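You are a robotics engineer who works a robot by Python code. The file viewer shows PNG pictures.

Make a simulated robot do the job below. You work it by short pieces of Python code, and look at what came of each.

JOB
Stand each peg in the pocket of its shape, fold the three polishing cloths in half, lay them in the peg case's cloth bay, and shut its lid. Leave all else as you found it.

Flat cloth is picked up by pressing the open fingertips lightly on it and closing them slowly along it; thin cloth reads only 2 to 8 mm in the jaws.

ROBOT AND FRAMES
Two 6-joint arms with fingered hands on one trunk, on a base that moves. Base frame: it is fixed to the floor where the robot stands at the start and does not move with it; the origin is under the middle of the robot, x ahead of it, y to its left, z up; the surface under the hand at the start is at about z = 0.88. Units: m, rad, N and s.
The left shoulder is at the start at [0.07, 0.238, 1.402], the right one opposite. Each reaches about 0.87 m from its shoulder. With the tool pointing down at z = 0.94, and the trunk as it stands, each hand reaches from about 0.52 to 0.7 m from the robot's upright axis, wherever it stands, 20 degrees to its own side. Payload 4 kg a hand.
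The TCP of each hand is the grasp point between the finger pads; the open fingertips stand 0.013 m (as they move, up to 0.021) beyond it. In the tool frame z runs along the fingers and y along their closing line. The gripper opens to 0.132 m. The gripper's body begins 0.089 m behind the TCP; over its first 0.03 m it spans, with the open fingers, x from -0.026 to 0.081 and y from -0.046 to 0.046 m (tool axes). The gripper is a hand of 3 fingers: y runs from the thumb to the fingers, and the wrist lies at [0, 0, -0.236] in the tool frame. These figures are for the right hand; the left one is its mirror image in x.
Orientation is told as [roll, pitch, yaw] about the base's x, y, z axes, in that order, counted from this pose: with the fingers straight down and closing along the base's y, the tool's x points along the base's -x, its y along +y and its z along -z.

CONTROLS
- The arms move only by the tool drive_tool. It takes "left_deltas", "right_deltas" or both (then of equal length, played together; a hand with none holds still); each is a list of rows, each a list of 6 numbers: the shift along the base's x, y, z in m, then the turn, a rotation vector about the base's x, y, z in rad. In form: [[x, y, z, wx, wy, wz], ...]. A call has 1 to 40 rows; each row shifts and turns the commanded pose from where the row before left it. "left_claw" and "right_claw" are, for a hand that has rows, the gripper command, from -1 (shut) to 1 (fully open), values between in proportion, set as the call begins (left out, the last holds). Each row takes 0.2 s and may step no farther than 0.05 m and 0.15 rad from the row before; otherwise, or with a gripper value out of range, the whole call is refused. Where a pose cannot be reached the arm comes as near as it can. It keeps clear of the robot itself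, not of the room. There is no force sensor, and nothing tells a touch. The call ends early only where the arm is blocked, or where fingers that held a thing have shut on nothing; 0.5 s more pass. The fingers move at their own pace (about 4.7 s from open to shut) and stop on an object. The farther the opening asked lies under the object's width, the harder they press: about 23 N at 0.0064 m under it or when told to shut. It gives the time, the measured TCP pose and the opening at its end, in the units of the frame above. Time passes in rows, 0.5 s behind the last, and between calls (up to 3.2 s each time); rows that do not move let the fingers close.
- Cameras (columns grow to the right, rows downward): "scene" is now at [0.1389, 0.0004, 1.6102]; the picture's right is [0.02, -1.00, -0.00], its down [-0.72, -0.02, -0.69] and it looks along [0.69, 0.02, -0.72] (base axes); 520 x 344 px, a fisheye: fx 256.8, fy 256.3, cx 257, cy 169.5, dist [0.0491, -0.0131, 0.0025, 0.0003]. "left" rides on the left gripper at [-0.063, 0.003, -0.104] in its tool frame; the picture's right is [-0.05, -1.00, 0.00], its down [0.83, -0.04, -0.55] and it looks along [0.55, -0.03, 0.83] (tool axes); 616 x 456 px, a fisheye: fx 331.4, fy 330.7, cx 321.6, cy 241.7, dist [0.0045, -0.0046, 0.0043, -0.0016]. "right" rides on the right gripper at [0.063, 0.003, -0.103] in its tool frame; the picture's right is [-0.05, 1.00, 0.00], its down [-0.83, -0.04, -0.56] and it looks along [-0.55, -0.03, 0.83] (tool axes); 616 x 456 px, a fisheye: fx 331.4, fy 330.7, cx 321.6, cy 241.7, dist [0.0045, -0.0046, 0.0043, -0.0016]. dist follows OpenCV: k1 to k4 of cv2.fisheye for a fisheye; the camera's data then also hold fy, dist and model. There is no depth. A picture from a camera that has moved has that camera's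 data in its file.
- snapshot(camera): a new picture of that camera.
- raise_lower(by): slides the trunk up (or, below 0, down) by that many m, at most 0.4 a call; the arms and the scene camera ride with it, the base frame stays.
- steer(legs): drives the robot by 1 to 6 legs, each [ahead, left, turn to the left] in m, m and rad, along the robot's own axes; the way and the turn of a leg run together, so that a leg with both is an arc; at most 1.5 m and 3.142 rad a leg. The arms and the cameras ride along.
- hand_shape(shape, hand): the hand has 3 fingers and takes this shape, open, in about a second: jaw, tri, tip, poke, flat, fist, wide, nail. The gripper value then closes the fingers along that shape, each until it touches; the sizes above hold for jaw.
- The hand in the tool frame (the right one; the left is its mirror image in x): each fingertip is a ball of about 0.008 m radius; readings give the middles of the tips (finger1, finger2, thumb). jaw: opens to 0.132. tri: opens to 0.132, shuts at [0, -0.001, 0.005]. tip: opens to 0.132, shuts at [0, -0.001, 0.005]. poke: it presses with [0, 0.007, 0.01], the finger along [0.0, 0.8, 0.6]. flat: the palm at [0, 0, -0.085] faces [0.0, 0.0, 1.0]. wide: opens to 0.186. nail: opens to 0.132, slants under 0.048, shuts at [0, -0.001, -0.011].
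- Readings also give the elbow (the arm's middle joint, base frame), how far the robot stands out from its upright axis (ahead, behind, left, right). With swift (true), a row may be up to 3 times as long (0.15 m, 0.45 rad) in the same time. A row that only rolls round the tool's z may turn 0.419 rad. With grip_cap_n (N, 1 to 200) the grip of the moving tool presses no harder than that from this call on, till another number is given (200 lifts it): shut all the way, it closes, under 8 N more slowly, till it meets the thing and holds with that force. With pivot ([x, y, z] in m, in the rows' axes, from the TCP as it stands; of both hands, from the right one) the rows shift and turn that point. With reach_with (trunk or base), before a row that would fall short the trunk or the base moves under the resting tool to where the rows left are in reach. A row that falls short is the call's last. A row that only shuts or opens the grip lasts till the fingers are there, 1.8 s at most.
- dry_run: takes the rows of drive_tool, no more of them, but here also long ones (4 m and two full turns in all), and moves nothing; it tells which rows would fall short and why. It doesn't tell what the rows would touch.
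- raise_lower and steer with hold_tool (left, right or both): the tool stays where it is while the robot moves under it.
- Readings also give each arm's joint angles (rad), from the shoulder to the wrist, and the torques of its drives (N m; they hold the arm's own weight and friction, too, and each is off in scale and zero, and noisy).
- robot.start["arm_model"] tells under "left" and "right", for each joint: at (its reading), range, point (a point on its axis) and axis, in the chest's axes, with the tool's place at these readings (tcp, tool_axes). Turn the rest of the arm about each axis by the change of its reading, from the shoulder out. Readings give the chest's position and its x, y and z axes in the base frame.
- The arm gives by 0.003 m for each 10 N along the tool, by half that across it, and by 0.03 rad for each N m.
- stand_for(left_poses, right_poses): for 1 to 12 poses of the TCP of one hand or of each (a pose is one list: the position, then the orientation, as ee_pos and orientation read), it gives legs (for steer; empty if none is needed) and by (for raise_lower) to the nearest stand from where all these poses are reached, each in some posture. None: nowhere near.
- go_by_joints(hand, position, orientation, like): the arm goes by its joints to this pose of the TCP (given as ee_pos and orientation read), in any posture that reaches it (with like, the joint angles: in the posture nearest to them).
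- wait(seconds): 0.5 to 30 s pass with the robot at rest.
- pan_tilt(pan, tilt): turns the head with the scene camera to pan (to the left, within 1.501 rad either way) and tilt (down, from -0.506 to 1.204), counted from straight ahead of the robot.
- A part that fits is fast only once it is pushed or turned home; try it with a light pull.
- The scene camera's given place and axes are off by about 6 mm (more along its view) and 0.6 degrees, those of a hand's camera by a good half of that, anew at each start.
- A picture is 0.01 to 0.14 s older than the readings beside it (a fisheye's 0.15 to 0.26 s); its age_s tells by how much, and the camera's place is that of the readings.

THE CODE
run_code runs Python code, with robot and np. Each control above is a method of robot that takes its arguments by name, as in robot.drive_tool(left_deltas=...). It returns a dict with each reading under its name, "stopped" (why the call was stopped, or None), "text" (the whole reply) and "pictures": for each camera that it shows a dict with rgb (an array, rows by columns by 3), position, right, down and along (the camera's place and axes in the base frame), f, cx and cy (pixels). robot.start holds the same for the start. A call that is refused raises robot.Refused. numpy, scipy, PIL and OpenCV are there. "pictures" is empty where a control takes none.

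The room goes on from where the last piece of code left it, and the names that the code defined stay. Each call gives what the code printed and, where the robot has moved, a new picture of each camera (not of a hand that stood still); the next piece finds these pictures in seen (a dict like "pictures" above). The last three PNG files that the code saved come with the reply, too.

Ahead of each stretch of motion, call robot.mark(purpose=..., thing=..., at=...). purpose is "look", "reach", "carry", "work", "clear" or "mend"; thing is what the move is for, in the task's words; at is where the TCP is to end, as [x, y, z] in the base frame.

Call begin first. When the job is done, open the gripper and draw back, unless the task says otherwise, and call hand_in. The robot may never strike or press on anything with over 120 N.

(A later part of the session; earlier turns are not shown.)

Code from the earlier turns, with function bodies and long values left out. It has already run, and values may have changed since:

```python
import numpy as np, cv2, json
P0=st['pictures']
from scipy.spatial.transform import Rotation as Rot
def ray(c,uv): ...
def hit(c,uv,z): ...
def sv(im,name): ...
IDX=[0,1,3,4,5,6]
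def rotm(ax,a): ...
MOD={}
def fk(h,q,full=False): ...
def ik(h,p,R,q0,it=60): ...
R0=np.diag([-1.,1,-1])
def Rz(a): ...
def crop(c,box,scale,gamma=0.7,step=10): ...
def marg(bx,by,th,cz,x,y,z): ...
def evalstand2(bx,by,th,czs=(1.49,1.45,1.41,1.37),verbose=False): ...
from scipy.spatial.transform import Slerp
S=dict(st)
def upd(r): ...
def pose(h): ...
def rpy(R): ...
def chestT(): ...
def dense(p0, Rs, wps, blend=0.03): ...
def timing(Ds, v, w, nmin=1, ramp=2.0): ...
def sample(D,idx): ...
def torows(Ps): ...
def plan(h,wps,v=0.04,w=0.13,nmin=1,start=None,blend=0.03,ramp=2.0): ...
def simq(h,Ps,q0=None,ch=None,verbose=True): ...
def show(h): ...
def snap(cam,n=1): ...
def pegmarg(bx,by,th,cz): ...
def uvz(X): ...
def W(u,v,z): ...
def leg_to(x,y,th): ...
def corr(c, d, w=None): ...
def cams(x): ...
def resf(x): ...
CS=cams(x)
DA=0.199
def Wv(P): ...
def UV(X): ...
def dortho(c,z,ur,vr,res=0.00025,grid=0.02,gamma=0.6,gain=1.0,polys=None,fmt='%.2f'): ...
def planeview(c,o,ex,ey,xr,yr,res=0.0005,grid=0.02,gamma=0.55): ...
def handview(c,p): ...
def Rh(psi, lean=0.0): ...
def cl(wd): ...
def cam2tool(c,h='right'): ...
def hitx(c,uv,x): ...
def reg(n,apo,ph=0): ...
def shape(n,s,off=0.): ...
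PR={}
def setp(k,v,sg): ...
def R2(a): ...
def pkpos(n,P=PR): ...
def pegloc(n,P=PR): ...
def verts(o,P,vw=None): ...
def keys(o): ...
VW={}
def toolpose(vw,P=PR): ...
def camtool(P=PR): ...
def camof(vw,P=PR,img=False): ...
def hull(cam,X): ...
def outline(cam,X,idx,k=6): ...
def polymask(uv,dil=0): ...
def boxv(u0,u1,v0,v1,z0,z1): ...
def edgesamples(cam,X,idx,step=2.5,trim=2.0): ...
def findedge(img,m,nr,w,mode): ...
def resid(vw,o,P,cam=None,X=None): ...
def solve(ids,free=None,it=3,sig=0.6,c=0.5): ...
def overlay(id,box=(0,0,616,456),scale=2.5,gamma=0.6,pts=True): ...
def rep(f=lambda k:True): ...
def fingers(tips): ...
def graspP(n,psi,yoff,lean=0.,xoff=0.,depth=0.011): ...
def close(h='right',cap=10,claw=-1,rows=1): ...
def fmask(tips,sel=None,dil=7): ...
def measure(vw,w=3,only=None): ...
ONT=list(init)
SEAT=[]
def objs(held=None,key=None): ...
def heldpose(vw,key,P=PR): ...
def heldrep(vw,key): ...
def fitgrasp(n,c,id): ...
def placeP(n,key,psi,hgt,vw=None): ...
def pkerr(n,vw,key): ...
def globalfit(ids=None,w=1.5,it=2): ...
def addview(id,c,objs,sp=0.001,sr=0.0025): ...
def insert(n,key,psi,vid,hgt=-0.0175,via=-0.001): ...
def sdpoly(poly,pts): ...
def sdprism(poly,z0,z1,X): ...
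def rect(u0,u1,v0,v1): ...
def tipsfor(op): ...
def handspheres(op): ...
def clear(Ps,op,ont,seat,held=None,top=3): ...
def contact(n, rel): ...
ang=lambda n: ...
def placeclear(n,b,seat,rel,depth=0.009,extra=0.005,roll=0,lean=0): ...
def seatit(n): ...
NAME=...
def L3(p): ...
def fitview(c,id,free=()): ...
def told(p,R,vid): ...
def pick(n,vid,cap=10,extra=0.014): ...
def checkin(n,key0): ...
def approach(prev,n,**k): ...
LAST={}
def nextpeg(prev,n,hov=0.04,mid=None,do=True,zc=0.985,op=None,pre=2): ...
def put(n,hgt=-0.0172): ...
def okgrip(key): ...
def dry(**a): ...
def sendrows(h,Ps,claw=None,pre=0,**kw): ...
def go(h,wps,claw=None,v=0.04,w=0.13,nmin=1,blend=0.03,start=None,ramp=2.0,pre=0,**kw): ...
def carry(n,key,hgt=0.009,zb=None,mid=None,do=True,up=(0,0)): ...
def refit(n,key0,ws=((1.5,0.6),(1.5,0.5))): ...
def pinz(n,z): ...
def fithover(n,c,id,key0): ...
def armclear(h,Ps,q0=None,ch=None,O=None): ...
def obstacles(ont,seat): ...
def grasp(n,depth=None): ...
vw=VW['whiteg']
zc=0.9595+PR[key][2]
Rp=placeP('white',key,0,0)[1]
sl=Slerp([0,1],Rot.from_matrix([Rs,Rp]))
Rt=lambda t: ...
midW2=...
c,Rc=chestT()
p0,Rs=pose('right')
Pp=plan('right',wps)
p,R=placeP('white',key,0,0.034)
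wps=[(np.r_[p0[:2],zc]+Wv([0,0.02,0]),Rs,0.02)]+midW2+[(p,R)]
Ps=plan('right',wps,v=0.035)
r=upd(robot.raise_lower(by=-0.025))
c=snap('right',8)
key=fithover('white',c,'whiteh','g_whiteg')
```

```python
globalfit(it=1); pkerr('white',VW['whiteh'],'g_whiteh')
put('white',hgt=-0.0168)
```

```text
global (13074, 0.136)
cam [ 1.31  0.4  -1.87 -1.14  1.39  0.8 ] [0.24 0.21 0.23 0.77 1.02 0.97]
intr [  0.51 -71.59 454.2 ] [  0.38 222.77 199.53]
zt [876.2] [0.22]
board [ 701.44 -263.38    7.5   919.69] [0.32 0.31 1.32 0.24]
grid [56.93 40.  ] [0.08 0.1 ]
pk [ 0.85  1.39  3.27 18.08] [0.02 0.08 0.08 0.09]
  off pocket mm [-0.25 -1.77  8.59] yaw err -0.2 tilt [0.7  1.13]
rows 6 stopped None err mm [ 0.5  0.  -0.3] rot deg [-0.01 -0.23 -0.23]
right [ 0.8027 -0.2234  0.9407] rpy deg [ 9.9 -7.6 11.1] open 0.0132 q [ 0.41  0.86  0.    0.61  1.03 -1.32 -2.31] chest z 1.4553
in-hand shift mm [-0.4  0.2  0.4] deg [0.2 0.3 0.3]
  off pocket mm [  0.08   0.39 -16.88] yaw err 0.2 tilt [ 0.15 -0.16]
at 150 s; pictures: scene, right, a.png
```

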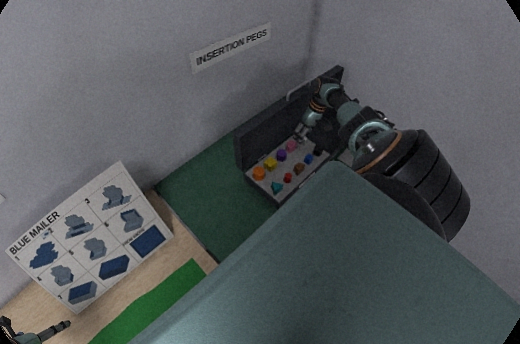

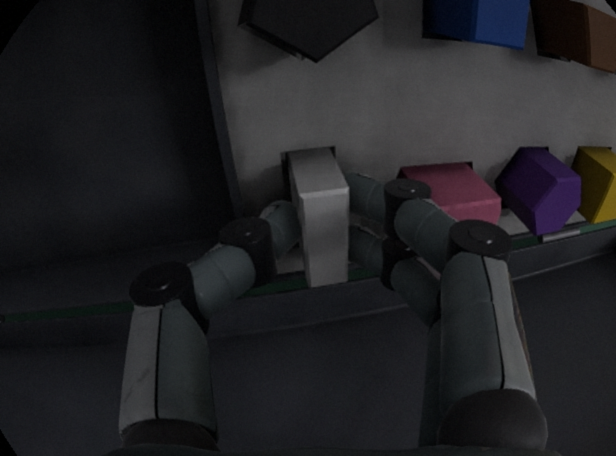

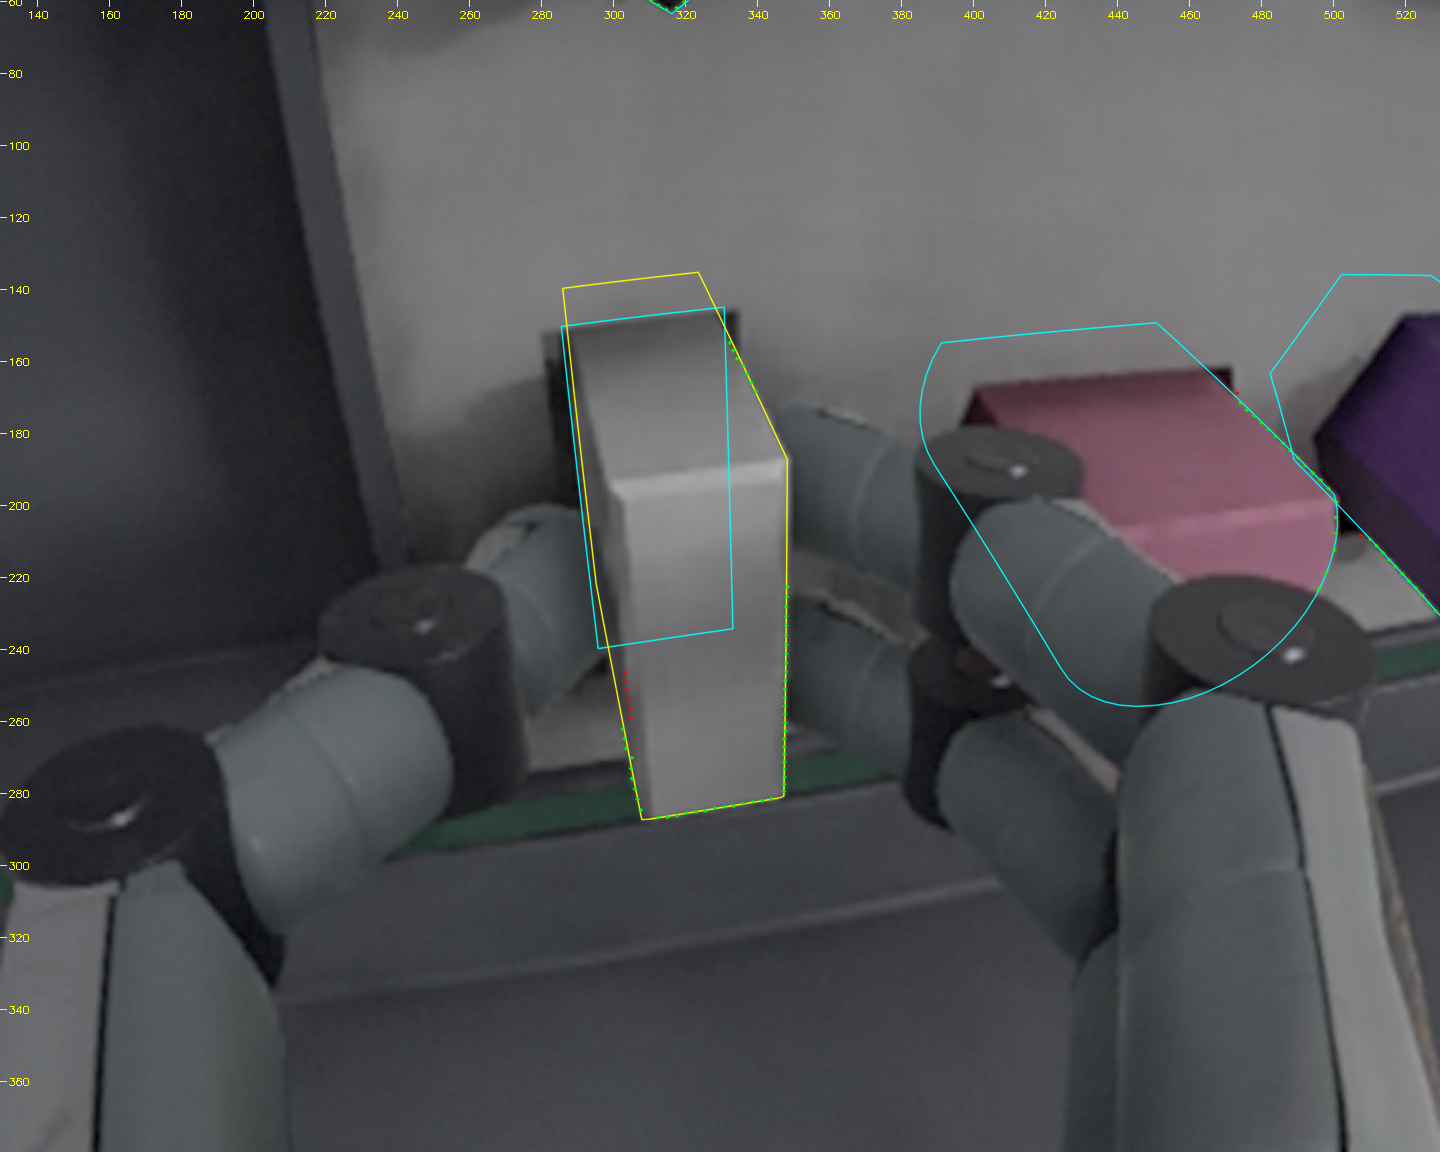

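```python
print('floor/wall line',UV(hit(CS['sc1'],[[347,278],[360,312],[372,343]],0.0)))
print('floor/wall line rc0',UV(hit(CS['rc0'],[[207,2],[226,55],[246,110]],0.0)))
c=dict(CS['rc0']); sv(dortho(c,0.877,(0.30,0.82),(-0.76,0.16),res=0.0006,grid=0.05),'a.png')
c=camof(VW['blackh'],img=True); sv(dortho(c,0.880,(0.45,0.85),(-0.76,-0.36),res=0.0004,grid=0.02,gamma=0.45),'b.png')
c=camof(VW['1'],img=True); sv(dortho(c,0.922,(0.55,0.85),(-0.76,-0.36),res=0.0004,grid=0.02,gamma=0.45),'c.png')
d=ray(P0['left'],[[415,450],[424,430],[410,440]]); print(d,P0['left']['position'])
```

```text
floor/wall line [[ 0.56103729 -0.73839712  0.        ]
 [ 0.3163818  -0.74227304  0.        ]
 [ 0.10237484 -0.74981154  0.        ]]
floor/wall line rc0 [[-0.04771604 -0.76191144  0.        ]
 [ 0.19311297 -0.75624168  0.        ]
 [ 0.43831753 -0.75163414  0.        ]]
[[-0.89705923 -0.30577314 -0.31904158]
 [-0.86812803 -0.33219221 -0.36878456]
 [-0.88978898 -0.29345033 -0.34951748]] [0.6697 0.1335 1.0897]
at 150 s; pictures: a.png, b.png, c.png
```

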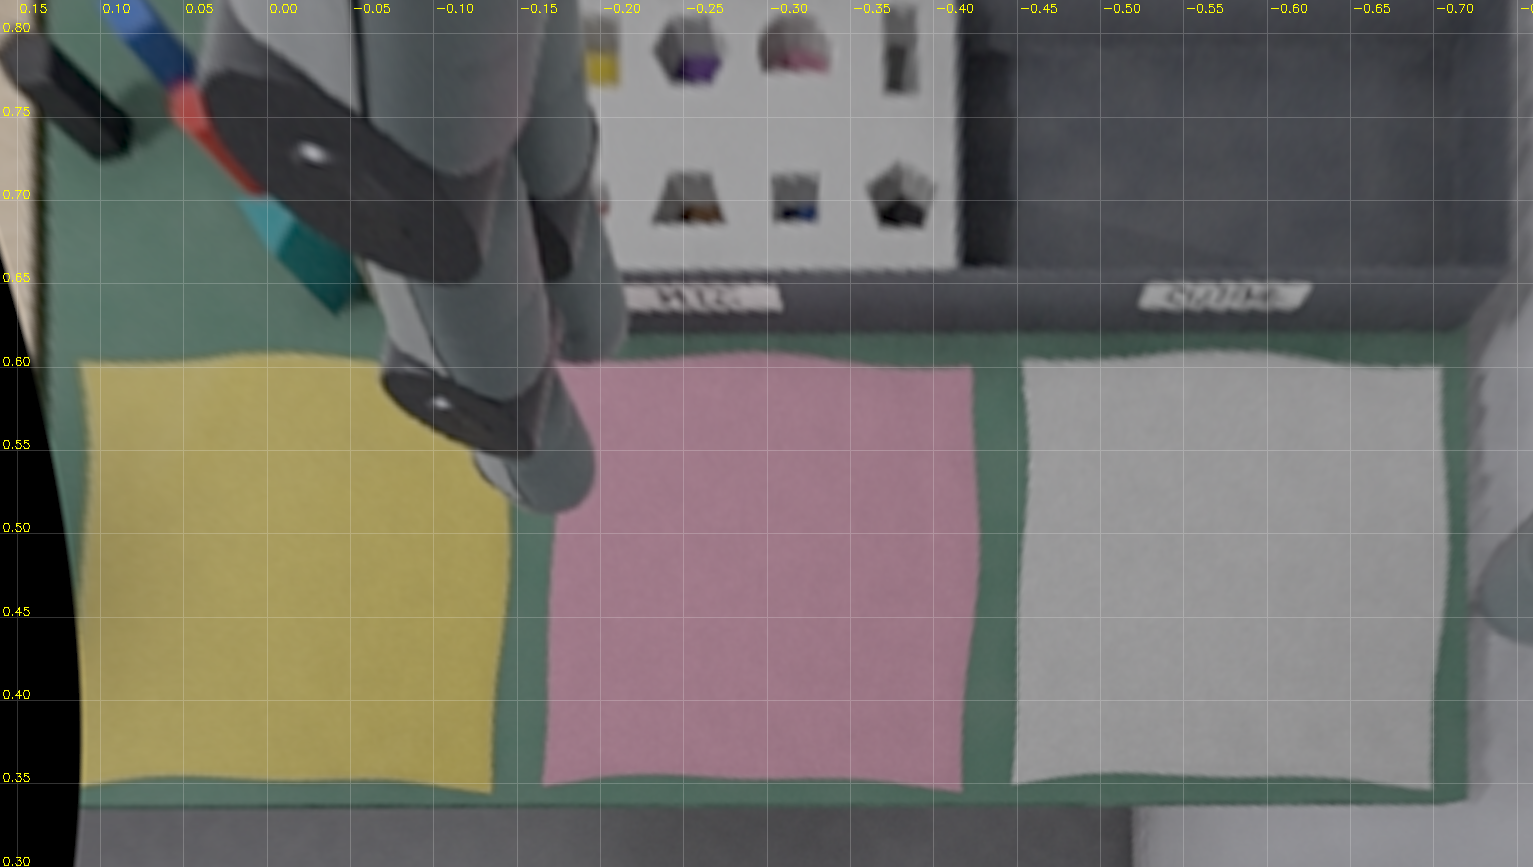

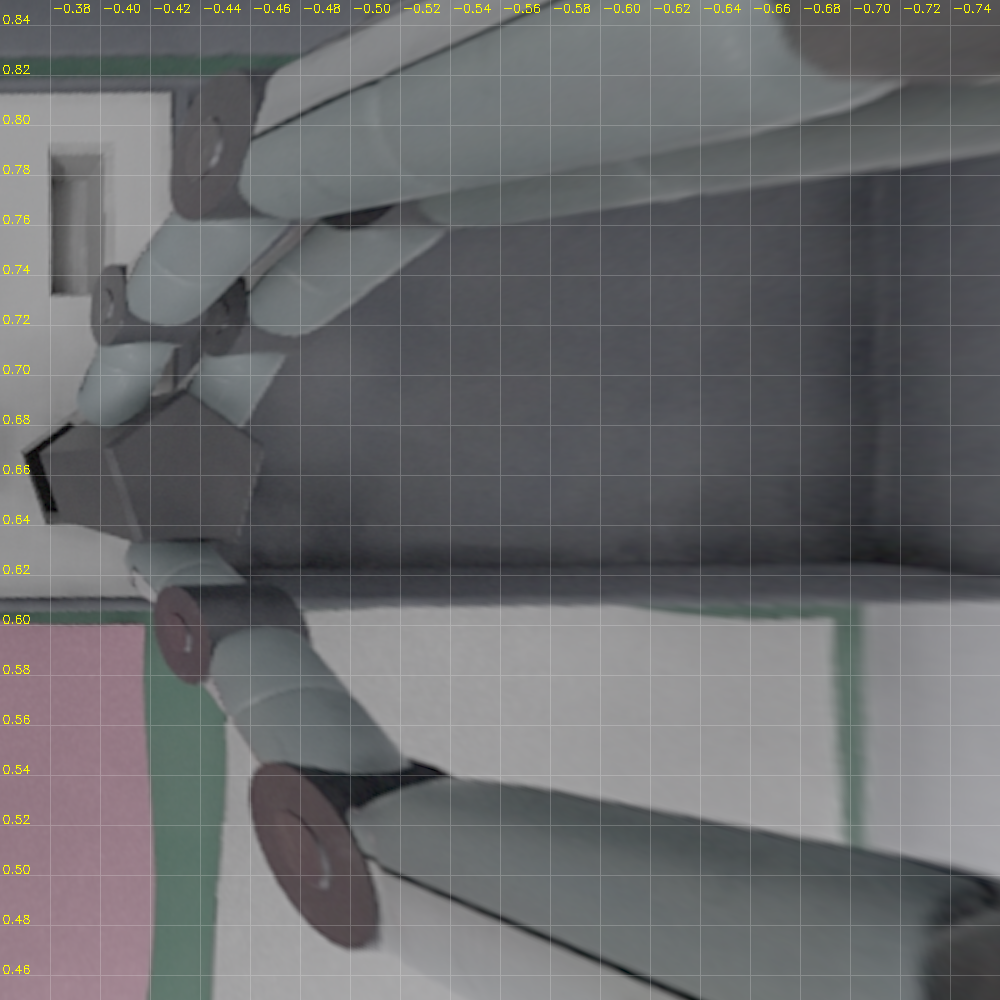

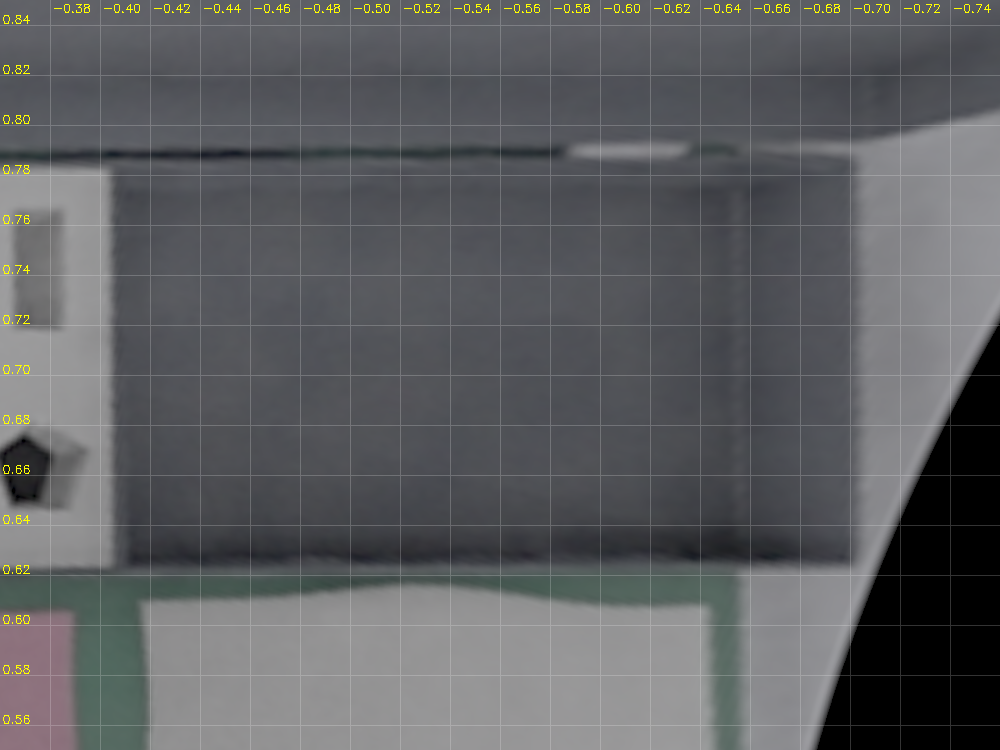

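```python
def Rc_(lean=0.,side=0.):
    # both hands: closing along u (fingers far, thumb near); lean>0: wrist toward the robot; side>0: wrist toward the left
    return Rz(DA)@rotm([1,0,0],-np.radians(side))@rotm([0,1,0],-np.radians(lean))@Rz(-np.pi/2)@R0
def stand(u,v,thd,cz): return (W(u,v,cz),Rz(DA+np.radians(thd)))
QS={'left':np.array([0.5,-0.2,0,1.1,-0.2,-1.6,0.3]),'right':np.array([0.5,-0.2,0,1.1,-0.2,-1.6,-0.3])}
def qof(h,p,R,ch): return ik(h,ch[1].T@(p-ch[0]),ch[1].T@R,QS[h],40)
def marg2(seq,ch,verbose=False):
    w=9
    for it in seq:
        for h in('left','right'):
            q,ok=qof(h,*it[h],ch); m=min(q[1]+0.40,2.007+q[5],(q[3]-0.3)*0.5,(q[1]+0.18)+max(0,q[0])*0.5) if ok else -1
            if verbose: print(h,ok,np.round(q,2))
            w=min(w,m)
            if w<0 and not verbose: return w
    return w
def pair(u,vc,z,lean=0,sl=0,sr=0,dl=0.10,dr=0.09): return {'left':(W(u,vc+dl,z),Rc_(lean,sl)),'right':(W(u,vc-dr,z),Rc_(lean,sr))}
def pickseq(uc,vc): return [pair(uc,vc,0.889),pair(uc,vc,0.94),pair(uc+0.06,vc,1.055,12,8,0)]
bayseq=[pair(0.64,-0.555,1.055,12,8,0),pair(0.645,-0.555,0.99,12,8,0),pair(0.755,-0.555,0.905,22,8,0)]
out=[]
for thd in (-12,-16,-20,-24):
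  for d in (0.50,0.52,0.54,0.56,0.58):
    for lat in (-0.04,-0.02,0,0.02):
      for cz in (1.41,1.43,1.455):
        a=np.radians(thd); u=0.475-d*np.cos(a)+lat*np.sin(a); v=-0.575-d*np.sin(a)-lat*np.cos(a)
        m=marg2(pickseq(0.475,-0.575),stand(u,v,thd,cz)); sh=v-0.31*np.cos(a)+0.07*np.sin(a)
        if m>0: out.append((round(float(m),2),thd,d,lat,cz,round(u,3),round(v,3),round(sh,3)))
out.sort(reverse=True)
for o in [o for o in out if o[-1]>-0.69][:14]: print(o)
out=[]
for thd in (-12,-16,-20,-24):
  for d in (0.55,0.58,0.61,0.64):
    for lat in (-0.06,-0.04,-0.02,0,0.02):
      for cz in (1.41,1.43,1.455):
        a=np.radians(thd); u=0.64-d*np.cos(a)+lat*np.sin(a); v=-0.555-d*np.sin(a)-lat*np.cos(a)
        m=marg2(bayseq,stand(u,v,thd,cz)); sh=v-0.31*np.cos(a)+0.07*np.sin(a)
        if m>0: out.append((round(float(m),2),thd,d,lat,cz,round(u,3),round(v,3),round(sh,3)))
out.sort(reverse=True); print()
for o in [o for o in out if o[-1]>-0.69][:14]: print(o)
```

```text
(0.04, -20, 0.58, -0.02, 1.41, np.float64(-0.063), np.float64(-0.358), np.float64(-0.673))
(0.04, -24, 0.56, 0.02, 1.43, np.float64(-0.045), np.float64(-0.365), np.float64(-0.677))
(0.04, -24, 0.56, 0.02, 1.41, np.float64(-0.045), np.float64(-0.365), np.float64(-0.677))
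(0.03, -20, 0.56, -0.02, 1.455, np.float64(-0.044), np.float64(-0.365), np.float64(-0.68))
(0.02, -24, 0.58, -0.02, 1.41, np.float64(-0.047), np.float64(-0.321), np.float64(-0.632))
(0.02, -24, 0.56, 0, 1.43, np.float64(-0.037), np.float64(-0.347), np.float64(-0.659))
(0.01, -20, 0.58, -0.04, 1.43, np.float64(-0.056), np.float64(-0.339), np.float64(-0.654))
(0.01, -20, 0.56, -0.02, 1.43, np.float64(-0.044), np.float64(-0.365), np.float64(-0.68))
(0.01, -24, 0.56, 0, 1.41, np.float64(-0.037), np.float64(-0.347), np.float64(-0.659))
(0.01, -24, 0.54, 0.02, 1.455, np.float64(-0.026), np.float64(-0.374), np.float64(-0.685))
at 150 s; pictures: none, as the robot has not moved
```

```python
a=np.radians(-20); d=0.60; lat=-0.02
u=0.64-d*np.cos(a)+lat*np.sin(a); v=-0.555-d*np.sin(a)-lat*np.cos(a); print(u,v)
marg2(bayseq,stand(u,v,-20,1.43),True)
# probe the left arm's clearance from the body
c,Rc=chestT(); p0,Rs=pose('left')
def probe(q):
    p,R=fk('left',q); p=c+Rc@p; R=Rc@R
    qm=q.copy(); qm[1]=0.1; pm,Rm=fk('left',qm); pm=c+Rc@pm; Rm=Rc@Rm
    Ps=plan('left',[(pm,Rm,0),(p,R)],v=0.05,w=0.15,ramp=0.5)
    return robot.dry_run(left_deltas=torows(Ps))['text'].split('\n')[0][:110]
for j1,j4 in ((0.2,1.5),(0.35,1.3),(0.5,1.15),(0.65,1.0)):
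    for j2 in (-0.25,-0.32,-0.38):
        print(j1,j2,probe(np.array([j1,j2,0,j4,j2,-1.7,1.0])))
```

```text
0.08302483039496837 -0.3309940615888807
left False [ 0.41 -0.4   0.    1.58 -0.4  -1.75  0.38]
right True [ 0.66 -0.26  0.    1.25 -0.16 -1.72 -0.25]
left True [ 0.37 -0.39  0.    1.44 -0.33 -1.58  0.42]
right True [ 0.64 -0.24  0.    1.09 -0.14 -1.53 -0.23]
left True [ 0.64 -0.22  0.    0.76 -0.27 -1.02  0.57]
right False [ 0.87 -0.2   0.    0.43 -0.08 -0.93 -0.16]
0.2 -0.25 left hand would fall short: row 10 (row 10: the arm would meet the robot's body; short by 0.045 m and 0.07 rad
0.2 -0.32 left hand would fall short: row 10, 11 (row 10: the arm would meet the robot's body; short by 0.046 m and 0.07
0.2 -0.38 left hand would fall short: row 9, 10, 11 (row 9: the arm would meet the robot's body; short by 0.028 m and 0.
0.35 -0.25 left hand would fall short: row 9, 10 (row 9: the arm would meet the robot's body; short by 0.004 m and 0.0 ra
0.35 -0.32 left hand would fall short: row 10, 11 (row 10: the arm would meet the robot's body; short by 0.048 m and 0.07
0.35 -0.38 left hand would fall short: row 10, 11, 12 (row 10: the arm would meet the robot's body; short by 0.042 m and 
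0.5 -0.25 left hand would fall short: row 10 (row 10: the arm would meet the robot's body; short by 0.021 m and 0.035 ra
0.5 -0.32 left hand would fall short: row 10, 11 (row 10: the arm would meet the robot's body; short by 0.026 m and 0.03
0.5 -0.38 left hand would fall short: row 10, 11, 12 (row 10: the arm would meet the robot's body; short by 0.02 m and 0
0.65 -0.25 every row is in reach
0.65 -0.32 left hand would fall short: row 11 (row 11: the arm would meet the robot's body; short by 0.044 m and 0.07 rad
0.65 -0.38 left hand would fall short: row 11, 12 (row 11: the arm would meet the robot's body; short by 0.045 m and 0.07
at 150 s; pictures: scene
```

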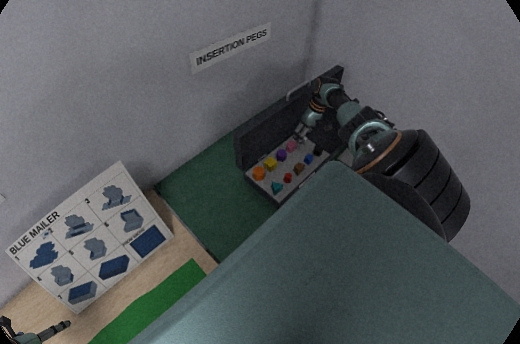

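```python
LIM=[]
for j1,j4 in ((0.0,1.7),(0.2,1.5),(0.4,1.2),(0.55,1.0),(0.7,0.85),(0.85,0.7),(1.0,0.6),(0.85,1.0)):
    lo,hi=-0.40,-0.1
    for k in range(6):
        m=(lo+hi)/2
        if 'every row' in probe(np.array([j1,m,0,j4,m,-1.5,1.0])): hi=m
        else: lo=m
    LIM.append((j1,hi)); print(j1,j4,round(hi,3),probe(np.array([j1,lo,0,j4,lo,-1.5,1.0]))[30:90])
```

```text
0.0 1.7 -0.184 w 8 (row 8: the arm would meet the robot's body; short by 0.
0.2 1.5 -0.175 w 8 (row 8: the arm would meet the robot's body; short by 0.
0.4 1.2 -0.194 w 9 (row 9: the arm would meet the robot's body; short by 0.
0.55 1.0 -0.241 w 10 (row 10: the arm would meet the robot's body; short by 
0.7 0.85 -0.283 w 11 (row 11: the arm would meet the robot's body; short by 
0.85 0.7 -0.32 w 12 (row 12: the arm would meet the robot's body; short by 
1.0 0.6 -0.348 w 13 (row 13: the arm would meet the robot's body; short by 
0.85 1.0 -0.32 w 13 (row 13: the arm would meet the robot's body; short by
at 150 s; pictures: scene
```

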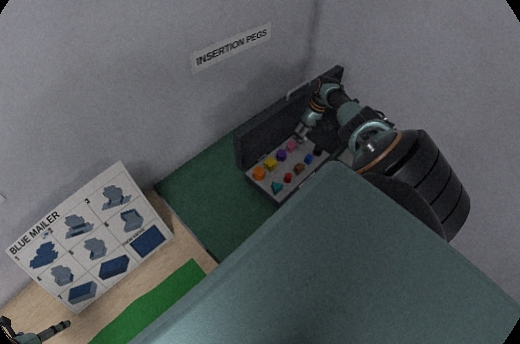

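```python
from scipy.optimize import minimize
def j2lim(j1): return np.interp(j1,[0,0.2,0.4,0.55,0.7,0.85,1.0,1.3],[-0.184,-0.175,-0.194,-0.241,-0.283,-0.32,-0.348,-0.39])
def qm(h,p,R,ch):
    q,ok=qof(h,p,R,ch)
    if not ok:
        e=np.linalg.norm(fk(h,q)[0]-ch[1].T@(p-ch[0])); return q,-0.1-e*10
    return q,min((q[1]-j2lim(q[0]))*1.0,(2.007+q[5])*0.5,(q[3]-0.40)*0.3)
def pair(u,vc,z,ll=0,lr=0,sl=0,sr=0,dl=0.102,dr=0.092): return {'left':(W(u,vc+dl,z),Rc_(ll,sl)),'right':(W(u,vc-dr,z),Rc_(lr,sr))}
def seqm(seq,ch,verbose=False):
    w=9
    for it in seq:
        for h in('left','right'):
            q,m=qm(h,*it[h],ch); w=min(w,m)
            if verbose: print('  ',h,round(m,3),np.round(q,2))
    return w
def shoulder_v(v,thd): a=np.radians(thd); return v-0.31*np.cos(a)+0.07*np.sin(a)
def search(f,x0,steps,n=600,seed=0):
    rs=np.random.RandomState(seed); x=np.array(x0,float); fx=f(x); s=np.array(steps,float)
    for i in range(n):
        y=x+rs.randn(len(x))*s*(1-0.9*i/n)*(rs.rand(len(x))<0.6); fy=f(y)
        if fy>fx: x,fx=y,fy
    return x,fx
def fpick(vc,sl,sr):
    def f(x):
        u,v,thd,cz=x; return seqm([pair(0.476,vc,0.888,0,0,sl,sr),pair(0.476,vc,0.935,0,0,sl,sr)],stand(u,v,thd,cz))-max(0,-0.685-shoulder_v(v,thd))*5-max(0,1.30-cz)*5
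    return f
for vc,sl,sr,x0 in ((-0.29,0,0,(-0.15,-0.29,0,1.35)),(-0.29,3,-3,(-0.15,-0.29,0,1.35)),(-0.568,0,0,(-0.1,-0.36,-20,1.35)),(-0.568,4,0,(-0.1,-0.36,-20,1.35)),(-0.568,7,0,(-0.1,-0.36,-20,1.35))):
    x,fx=search(fpick(vc,sl,sr),x0,(.015,.01,2,.02),300); print(vc,sl,sr,np.round(x,3),round(fx,3))
def bseq(x): return [pair(0.642,-0.555,0.985,x[4],x[5],x[8],0),pair(0.69,-0.555,0.945,(x[4]+x[6])/2,(x[5]+x[7])/2,x[8],0),pair(0.752,-0.555,0.908,x[6],x[7],x[8],0)]
def fbay(x):
    u,v,thd,cz=x[:4]
    return seqm(bseq(x),stand(u,v,thd,cz))-max(0,-0.685-shoulder_v(v,thd))*5-0.002*abs(x[8])-0.01*(max(0,x[7]-30)+max(0,x[6]-30)+max(0,14-x[6])+max(0,14-x[7])+max(0,-5-x[4])+max(0,-5-x[5]))-max(0,1.30-cz)*5
x,fx=search(fbay,(0.05,-0.35,-18,1.35,0,8,18,28,10),(.015,.01,2,.02,3,3,3,3,2),700); print(np.round(x,3),fx); seqm(bseq(x),stand(*x[:4]),True)
```

```text
-0.29 0 0 [-0.167 -0.284 -0.25   1.303] 0.081
-0.29 3 -3 [-0.165 -0.279 -0.736  1.302] 0.094
-0.568 0 0 [ -0.104  -0.37  -21.122   1.321] -0.014
-0.568 4 0 [ -0.101  -0.366 -22.339   1.302] 0.014
-0.568 7 0 [ -0.107  -0.37  -20.881   1.3  ] 0.026
[  0.051  -0.368 -19.047   1.326   0.053   0.73   24.62   30.041   2.294] -0.0072203714691657876
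   left 0.002 [ 0.7  -0.28  0.    1.31 -0.19 -2.    0.43]
   right 0.053 [ 1.   -0.29  0.    0.76 -0.16 -1.76 -0.12]
   left -0.001 [ 0.64 -0.27  0.    1.26 -0.28 -1.7   0.41]
   right 0.042 [ 0.9  -0.29  0.    0.78 -0.14 -1.43 -0.13]
   left 0.041 [ 0.66 -0.23  0.    1.07 -0.34 -1.34  0.46]
   right -0.002 [ 1.01 -0.27  0.    0.39 -0.09 -0.9  -0.11]
at 150 s; pictures: none, as the robot has not moved
```

```python
def cons(seq,ch):
    out=[]
    for it in seq:
        for h in('left','right'):
            p,R=it[h]; pl=ch[1].T@(p-ch[0]); Rl=ch[1].T@R; m=MOD[h]; rg=m['rg'].copy(); m['rg']=np.where(np.abs(rg)>0,rg+np.array([-0.6,0.6]),0); m['rg'][3,0]=0.25
            q,ok=ik(h,pl,Rl,QS[h],40)
            if ok:
                for _ in range(2):
                    pp,RR,pts,axs=fk(h,q,True); e=np.r_[pl-pp,Rot.from_matrix(Rl@RR.T).as_rotvec()]; q[IDX]+=np.linalg.solve(np.vstack([np.cross(axs,pp-pts).T,axs.T]),e)
            m['rg']=rg
            d=np.linalg.norm(pl-0.2364*Rl[:,2]-m['pt'][1])
            out+=[q[1]-j2lim(q[0]),(2.007+q[5])*0.5,(0.634-d)*4]
    return np.array(out)
def opt(mk,x0,bounds,pen=lambda x:0,sc=None):
    sc=np.array(sc); f=lambda y:-y[-1]+pen(y[:-1]*sc)
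    def cf(y):
        x=y[:-1]*sc; seq,ch=mk(x); return np.r_[cons(seq,ch)-y[-1],(shoulder_v(x[1],x[2])+0.68)*3]
    r=minimize(f,np.r_[np.array(x0)/sc,0],method='SLSQP',bounds=[(a/s,b/s) for (a,b),s in zip(bounds,sc)]+[(-1,1)],constraints=dict(type='ineq',fun=cf),options=dict(maxiter=60,eps=1e-4))
    return r.x[:-1]*sc,r.x[-1]
def bseq(x): return [pair(0.642,-0.555,0.985,x[4],x[5],x[8],0),pair(0.69,-0.555,0.945,(x[4]+x[6])/2,(x[5]+x[7])/2,x[8],0),pair(0.752,-0.555,0.908,x[6],x[7],x[8],0)]
for smax in (6,10,14):
    x,t=opt(lambda x:(bseq(x),stand(*x[:4])),(0.05,-0.35,-18,1.35,0,8,18,28,smax),[(-0.1,0.2),(-0.45,-0.2),(-35,0),(1.28,1.43),(-8,20),(-8,20),(14,32),(14,34),(0,smax)],sc=[.3,.3,30,.3,60,60,60,60,60])
    print(smax,np.round(x,3),round(t,3)); seqm(bseq(x),stand(*x[:4]),True)
for sl,lr in ((0,0),(4,0),(7,0),(7,5)):
    x,t=opt(lambda x:([pair(0.476,-0.568,0.888,0,lr,sl,0),pair(0.476,-0.568,0.92,0,lr,sl,0)],stand(*x[:4])),(-0.1,-0.36,-20,1.33),[(-0.2,0.2),(-0.45,-0.2),(-35,0),(1.28,1.43)],sc=[.3,.3,30,.3]); print('grey',sl,lr,np.round(x,3),round(t,3))
```

```text
6 [  0.013  -0.362 -12.743   1.28   -8.      8.     23.165  34.      6.   ] 0.052
   left 0.052 [ 1.1  -0.28  0.    0.71  0.03 -1.9   0.48]
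   right 0.091 [ 0.96 -0.17  0.    0.99 -0.09 -1.83 -0.11]
   left 0.052 [ 0.98 -0.29  0.    0.81 -0.13 -1.64  0.44]
   right 0.157 [ 0.89 -0.17  0.    0.96 -0.07 -1.49 -0.12]
   left 0.061 [ 0.96 -0.28  0.    0.66 -0.25 -1.24  0.48]
   right 0.079 [ 0.94 -0.16  0.    0.66 -0.03 -1.02 -0.11]
10 [  0.012  -0.362 -11.964   1.28   -8.      8.     23.185  34.     10.   ] 0.06
   left 0.06 [ 1.08 -0.27  0.    0.74  0.1  -1.89  0.46]
   right 0.087 [ 0.96 -0.16  0.    1.01 -0.08 -1.83 -0.11]
   left 0.06 [ 0.96 -0.28  0.    0.83 -0.06 -1.62  0.43]
   right 0.17 [ 0.88 -0.16  0.    0.98 -0.06 -1.5  -0.11]
   left 0.066 [ 0.95 -0.27  0.    0.69 -0.17 -1.22  0.46]
   right 0.087 [ 0.93 -0.14  0.    0.69 -0.02 -1.04 -0.11]
14 [  0.011  -0.362 -11.229   1.28   -8.      8.     23.32   34.     14.   ] 0.068
   left 0.068 [ 1.06 -0.25  0.    0.77  0.16 -1.87  0.45]
   right 0.083 [ 0.95 -0.14  0.    1.03 -0.07 -1.84 -0.11]
   left 0.068 [ 0.94 -0.27  0.    0.86  0.01 -1.6   0.42]
   right 0.178 [ 0.87 -0.14  0.    0.99 -0.05 -1.51 -0.11]
   left 0.072 [ 0.93 -0.26  0.    0.71 -0.1  -1.19  0.44]
   right 0.094 [ 0.92 -0.13  0.    0.71 -0.02 -1.05 -0.11]
grey 0 0 [ -0.104  -0.367 -22.621   1.284] 0.006
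grey 4 0 [ -0.097  -0.367 -23.022   1.295] 0.017
grey 7 0 [ -0.097  -0.367 -22.432   1.294] 0.024
grey 7 5 [ -0.12   -0.365 -20.69    1.29 ] 0.048
at 150 s; pictures: none, as the robot has not moved
```

```python
VB=-0.555
def bseq(x):
    lT,rT,l1,r1,l2,r2,s,sr=x[4:12]
    return [pair(0.70,VB,1.045,lT,rT,s,sr),pair(0.768,VB,0.982,l1,r1,s,sr),pair(0.682,VB,0.925,l2,r2,s,sr)]
for smax,lmin in ((10,20),(14,20),(14,28),(18,28)):
    x,t=opt(lambda x:(bseq(x),stand(*x[:4])),(0.0,-0.35,-14,1.31,15,20,25,35,lmin,lmin+5,smax,0),[(-0.15,0.2),(-0.45,-0.2),(-35,0),(1.29,1.43),(5,40),(5,40),(20,42),(20,42),(lmin,40),(lmin,40),(0,smax),(-4,10)],sc=[.3,.3,30,.3]+[60]*8)
    print(smax,lmin,np.round(x,3),round(t,3)); 
seqm(bseq(x),stand(*x[:4]),True)
for th in (0,-6,-12):
    x,t=opt(lambda x:([pair(0.476,-0.29,0.888,0,0,3,-1),pair(0.476,-0.29,0.93,0,0,3,-1)],stand(*x[:4])),(-0.15,-0.29-0.6*np.sin(np.radians(th)),th,1.31),[(-0.3,0.2),(-0.45,0),(th,th),(1.31,1.31)],sc=[.3,.3,30,.3]); print('pink',np.round(x,3),round(t,3))
```

```text
10 20 [  0.028  -0.366 -21.47    1.29   15.553  20.     25.     42.     20.     20.     10.     -4.   ] 0.042
14 20 [  0.027  -0.365 -20.672   1.29   15.     20.     25.     42.     20.     20.     14.     -4.   ] 0.053
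14 28 [  0.019  -0.366 -21.594   1.29   15.     20.     25.     42.     28.     28.     14.     -4.   ] 0.008
18 28 [  0.019  -0.365 -20.815   1.29   15.     20.     25.     42.     28.     28.     18.     -4.   ] 0.019
   left 0.073 [ 0.81 -0.09  0.    1.42  0.11 -1.86  0.51]
   right 0.062 [ 1.21 -0.29  0.    0.61  0.   -1.5  -0.09]
   left 0.24 [ 0.78 -0.06  0.    1.2   0.05 -1.46  0.47]
   right 0.041 [ 1.07 -0.29  0.    0.54  0.03 -0.91 -0.14]
   left 0.019 [ 0.43 -0.18  0.    1.57 -0.1  -1.44  0.46]
   right 0.019 [ 0.82 -0.29  0.    0.91 -0.05 -1.29 -0.17]
pink [-0.16  -0.282  0.     1.31 ] 0.081
pink [-0.148 -0.23  -6.     1.31 ] 0.063
pink [ -0.133  -0.18  -12.      1.31 ] 0.045
at 150 s; pictures: none, as the robot has not moved
```

```python
print(ONT,SEAT)
show('right'); print(LAST['right'])
c=snap('right',3); sv(c['rgb'],'r.png')
c2=snap('scene',1); sv(cv2.resize(c2['rgb'],None,fx=2,fy=2),'s.png')
```

```text
['white'] ['red', 'teal', 'blue', 'brown', 'black', 'pink', 'yellow', 'purple', 'orange']
right [ 0.8027 -0.2234  0.9407] rpy deg [ 9.9 -7.6 11.1] open 0.0132 q [ 0.41  0.86  0.    0.61  1.03 -1.32 -2.31] chest z 1.4553
(array([ 0.80220147, -0.2234225 ,  0.9410012 ]), array([[-0.97231889, -0.21549874,  0.09031209],
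       [-0.19497761,  0.9613002 ,  0.19464238],
       [-0.12876222,  0.17164563, -0.97670777]]))
at 150 s; pictures: r.png, s.png
```

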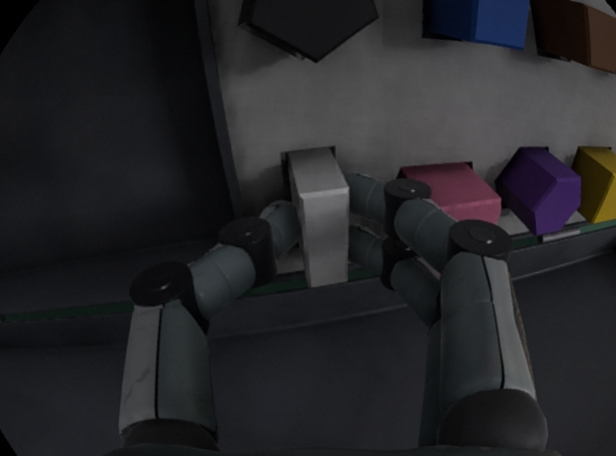

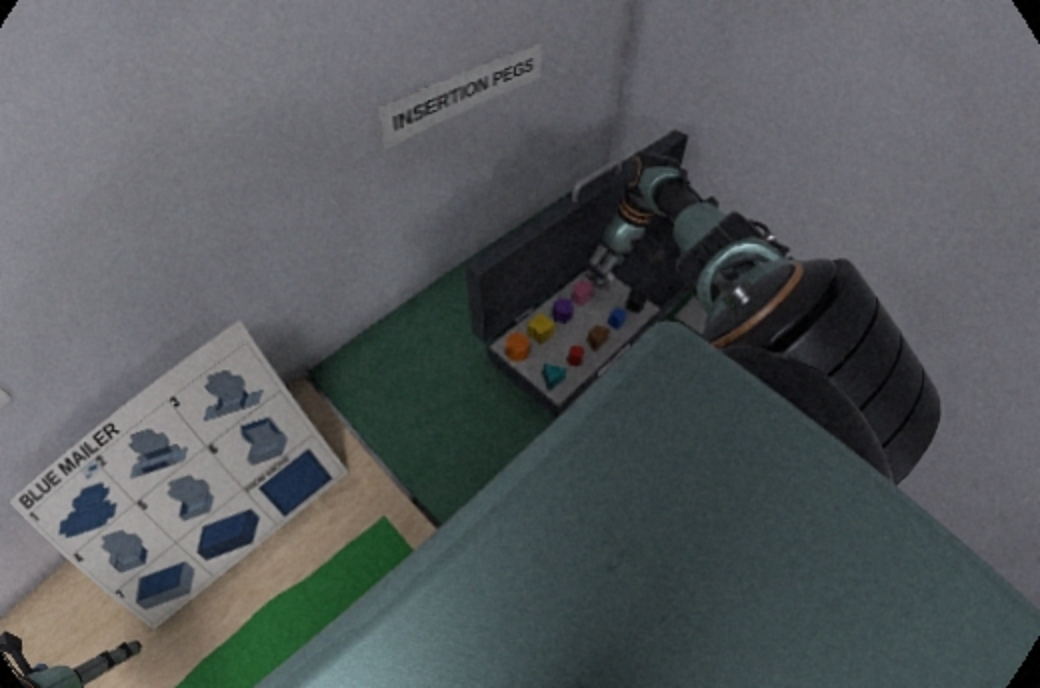

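```python
p0,R0_=LAST['right']
print(UV(p0))
ch=chestT(); print(UV(ch[0]), S['robot x, y, heading'])
up=p0+np.array([0,0,0.046])+R0_@np.array([0,0,-0.0])
for (ue,ve,ze,ln) in [(0.70,-0.14,1.06,12),(0.70,-0.16,1.07,15)]:
    wps=[(p0+[0,0,0.05],R0_,0.015),(W(0.69,-0.29,1.04),Rot.from_rotvec(0.45*Rot.from_matrix(Rc_(ln,0)@R0_.T).as_rotvec()).as_matrix()@R0_,0.05),(W(ue,ve,ze),Rc_(ln,0))]
    Ps=plan('right',wps,v=0.04,w=0.14,start=LAST['right'])
    qs,oks=simq('right',Ps)
    print(np.round(qs[:,1]-j2lim(qs[:,0]),2).min(), np.round(qs[:,5].min(),2))
    print(clear(Ps,0.0225,[],SEAT,top=4))
    print([np.round(UV(p),3).tolist() for p,R in Ps[:8]])
```

```text
[ 0.74220162 -0.37759974  0.9410012 ]
[0.30399133 0.26350453 1.4553    ] [0.2423, 0.314, 0.217]
right rows 15 ok False margin 0.39 j7 -2.34..0.92 maxstep 0.31 end [-0.71  1.86  0.    2.12  1.14 -0.7   0.92]
1.06 -1.4
[('case', 1.9), ('s_pink', 6.9), ('lidtop', 34.0), ('s_black', 45.3)]
[[0.742, -0.378, 0.941], [0.742, -0.378, 0.954], [0.741, -0.376, 0.985], [0.734, -0.363, 0.999], [0.724, -0.347, 1.008], [0.714, -0.331, 1.017], [0.706, -0.315, 1.026], [0.699, -0.297, 1.033]]
right rows 15 ok False margin 0.38 j7 -2.34..0.74 maxstep 0.29 end [-0.58  1.65  0.    2.13  1.15 -0.85  0.74]
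1.06 -1.4
[('case', 1.9), ('s_pink', 6.9), ('lidtop', 34.0), ('s_black', 45.3)]
[[0.742, -0.378, 0.941], [0.742, -0.378, 0.954], [0.741, -0.376, 0.985], [0.734, -0.363, 0.999], [0.724, -0.347, 1.008], [0.714, -0.331, 1.017], [0.706, -0.315, 1.026], [0.699, -0.297, 1.034]]
at 150 s; pictures: none, as the robot has not moved
```

```python
print(MOD['right']['rg'])
for (ue,ve,ze,ln,psi) in [(0.70,-0.16,1.06,15,-90),(0.70,-0.20,1.05,15,-90),(0.69,-0.22,1.05,15,-60)]:
    Re=Rz(DA)@rotm([0,1,0],-np.radians(ln))@Rz(np.radians(psi))@R0
    wps=[(p0+[0,0,0.05],R0_,0.015),(W(0.70,-0.31,1.03),Rot.from_rotvec(0.45*Rot.from_matrix(Re@R0_.T).as_rotvec()).as_matrix()@R0_,0.05),(W(ue,ve,ze),Re)]
    Ps=plan('right',wps,v=0.04,w=0.14,start=LAST['right'])
    qs,oks=simq('right',Ps); print(oks)
    print(robot.dry_run(right_deltas=torows(Ps))['text'][:300])
    print(clear(Ps,0.0225,[],SEAT,top=4))
```

```text
[[-1.15192  2.96706]
 [-0.40143  2.56563]
 [ 0.       0.     ]
 [ 0.03491  2.51327]
 [-2.86234  2.86234]
 [-2.00713  2.00713]
 [-3.00197  3.00197]]
right rows 15 ok False margin 0.29 j7 -2.34..0.78 maxstep 0.32 end [-0.63  1.69  0.    2.11  1.11 -0.78  0.78]
[True, True, True, True, True, True, True, True, False, False, False, False, False, False, False, False]
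right hand would fall short: row 8, 9, 10, 11, 12, 13, 14, 15 (row 8: the arm can't take that pose from this posture; short by 0.017 m and 0.122 rad; the last pose is in reach with the trunk moved by -0.4 m; with reach_with the robot looks for a place from which the rows are in reach)
right fingerti
[('case', 1.9), ('s_pink', 6.9), ('lidtop', 34.0), ('s_black', 45.3)]
right rows 15 ok False margin 0.25 j7 -2.34..0.42 maxstep 0.66 end [-0.39  1.26  0.    2.    1.09 -1.12  0.42]
[True, True, True, True, True, True, True, True, False, False, False, False, False, False, False, False]
right hand would fall short: row 8, 9, 10, 11, 12, 13, 14 (row 8: the arm can't take that pose from this posture; short by 0.015 m and 0.122 rad; the last pose is in reach with the trunk moved by -0.4 m; with reach_with the robot looks for a place from which the rows are in reach)
right fingertips a
[('case', 1.9), ('s_pink', 6.9), ('lidtop', 34.0), ('s_black', 45.3)]
right rows 11 ok False margin 0.23 j7 -2.34..-0.14 maxstep 0.63 end [-0.42  1.29  0.    1.98  1.14 -1.07 -0.14]
[True, True, True, True, True, True, False, False, False, False, False, False]
right hand would fall short: row 6, 7, 8, 9, 10, 11 (row 6: the arm can't take that pose from this posture; short by 0.015 m and 0.087 rad; the last pose is in reach with the trunk moved by -0.45 m; with reach_with the robot looks for a place from which the rows are in reach)
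right fingertips at the
[('case', 1.9), ('s_pink', 6.9), ('lidtop', 34.0), ('s_black', 45.3)]
at 150 s; pictures: scene
```

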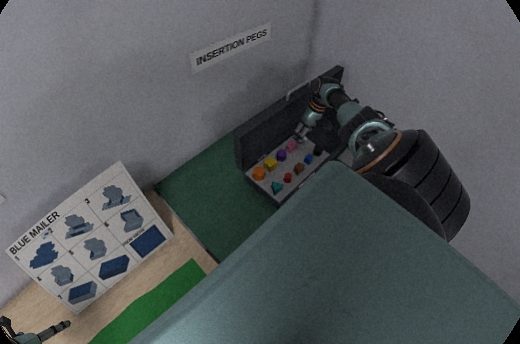

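```python
for (um,vm,zm,ue,ve,ze,ln,psi) in [(0.725,-0.30,0.995,0.715,-0.14,1.01,15,-70),(0.725,-0.30,0.995,0.72,-0.08,1.02,15,-90),(0.725,-0.30,0.995,0.72,-0.05,1.04,15,-90)]:
    Re=Rz(DA)@rotm([0,1,0],-np.radians(ln))@Rz(np.radians(psi))@R0
    wps=[(p0+[0,0,0.047],R0_,0.015),(W(um,vm,zm),Rot.from_rotvec(0.3*Rot.from_matrix(Re@R0_.T).as_rotvec()).as_matrix()@R0_,0.05),(W(ue,ve,ze),Re)]
    Ps=plan('right',wps,v=0.04,w=0.14,start=LAST['right'])
    qs,oks=simq('right',Ps); print(oks); print(np.round(qs[:,:4],2).tolist())
    print(robot.dry_run(right_deltas=torows(Ps))['text'][:200])
    print(clear(Ps,0.0225,[],SEAT,top=4))
```

```text
right rows 12 ok True margin 0.50 j7 -2.34..0.04 maxstep 0.28 end [-0.3   0.95  0.    2.01  0.79 -1.29  0.04]
[True, True, True, True, True, True, True, True, True, True, True, True, True]
[[0.45, 0.85, 0.0, 0.56], [0.4, 0.88, 0.0, 0.65], [0.29, 0.94, 0.0, 0.84], [0.1, 1.01, 0.0, 1.07], [-0.07, 1.07, 0.0, 1.27], [-0.2, 1.13, 0.0, 1.43], [-0.28, 1.18, 0.0, 1.55], [-0.34, 1.2, 0.0, 1.66], [-0.37, 1.19, 0.0, 1.76], [-0.37, 1.15, 0.0, 1.85], [-0.35, 1.08, 0.0, 1.93], [-0.32, 0.99, 0.0, 1.99], [-0.3, 0.95, 0.0, 2.01]]
every row is in reach
right fingertips at the last pose, as now bent (base frame): [[0.735, 0.022, 1.007], [0.747, 0.002, 1.009], [0.717, -0.003, 1.002]]
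[('case', 1.9), ('s_pink', 6.9), ('lidside', 31.7), ('lidtop', 34.0)]
right rows 14 ok True margin 0.41 j7 -2.34..0.33 maxstep 0.27 end [-0.2   0.65  0.    2.1   0.57 -1.55  0.33]
[True, True, True, True, True, True, True, True, True, True, True, True, True, True, True]
[[0.45, 0.85, 0.0, 0.56], [0.4, 0.88, 0.0, 0.65], [0.29, 0.95, 0.0, 0.84], [0.13, 1.0, 0.0, 1.04], [-0.02, 1.05, 0.0, 1.2], [-0.14, 1.11, 0.0, 1.35], [-0.24, 1.16, 0.0, 1.48], [-0.31, 1.19, 0.0, 1.6], [-0.34, 1.19, 0.0, 1.71], [-0.35, 1.16, 0.0, 1.81], [-0.33, 1.08, 0.0, 1.9], [-0.29, 0.98, 0.0, 1.97], [-0.25, 0.84, 0.0, 2.04], [-0.21, 0.71, 0.0, 2.08], [-0.2, 0.65, 0.0, 2.1]]
every row is in reach
right fingertips at the last pose, as now bent (base frame): [[0.734, 0.079, 1.019], [0.738, 0.055, 1.019], [0.708, 0.062, 1.012]]
[('case', 1.9), ('s_pink', 6.9), ('lidside', 24.3), ('lidtop', 31.4)]
right rows 14 ok True margin 0.31 j7 -2.34..0.31 maxstep 0.28 end [-0.15  0.53  0.    2.17  0.48 -1.69  0.31]
[True, True, True, True, True, True, True, True, True, True, True, True, True, True, True]
[[0.45, 0.85, 0.0, 0.56], [0.4, 0.88, 0.0, 0.65], [0.29, 0.95, 0.0, 0.84], [0.13, 1.0, 0.0, 1.04], [-0.02, 1.05, 0.0, 1.2], [-0.14, 1.11, 0.0, 1.35], [-0.25, 1.16, 0.0, 1.5], [-0.32, 1.2, 0.0, 1.63], [-0.35, 1.21, 0.0, 1.75], [-0.35, 1.17, 0.0, 1.86], [-0.31, 1.07, 0.0, 1.96], [-0.26, 0.94, 0.0, 2.04], [-0.21, 0.77, 0.0, 2.11], [-0.16, 0.6, 0.0, 2.16], [-0.15, 0.53, 0.0, 2.17]]
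every row is in reach
right fingertips at the last pose, as now bent (base frame): [[0.728, 0.108, 1.039], [0.732, 0.085, 1.039], [0.702, 0.091, 1.032]]
[('case', 1.9), ('s_pink', 6.9), ('lidside', 23.4), ('lidtop', 28.4)]
at 150 s; pictures: scene
```

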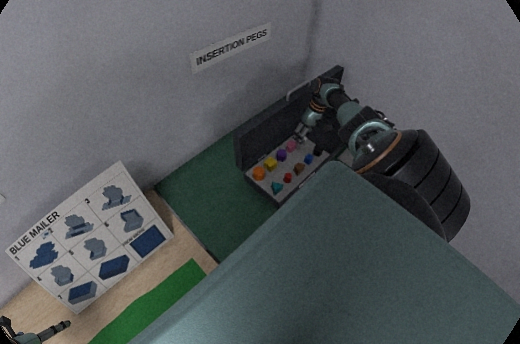

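```python
um,vm,zm,ue,ve,ze,ln,psi=(0.722,-0.30,0.997,0.715,-0.08,1.02,15,-90)
Re=Rz(DA)@rotm([0,1,0],-np.radians(ln))@Rz(np.radians(psi))@R0
wps=[(p0+[0,0,0.047],R0_,0.015),(W(um,vm,zm),Rot.from_rotvec(0.3*Rot.from_matrix(Re@R0_.T).as_rotvec()).as_matrix()@R0_,0.05),(W(ue,ve,ze),Re)]
robot.mark(purpose='clear',thing='white peg',at=[float(x) for x in W(ue,ve,ze)])
r=go('right',wps,claw=cl(0.0225),v=0.035,w=0.14,start=LAST['right'],pre=3,ramp=2.5)
seatit('white')
c=snap('right',4); sv(crop(c,(0,0,616,456),2,0.7,0),'r.png')
```

```text
rows 18 stopped None err mm [-0.1 -0.2  0.1] rot deg [ 0.   -0.01 -0.13]
right [0.7166 0.0627 1.0201] rpy deg [ 15.    0.  -78.7] open 0.0234 q [-0.23  0.69  0.    2.13  0.59 -1.53  0.36] chest z 1.4553
at 155 s; pictures: scene, right, r.png
```

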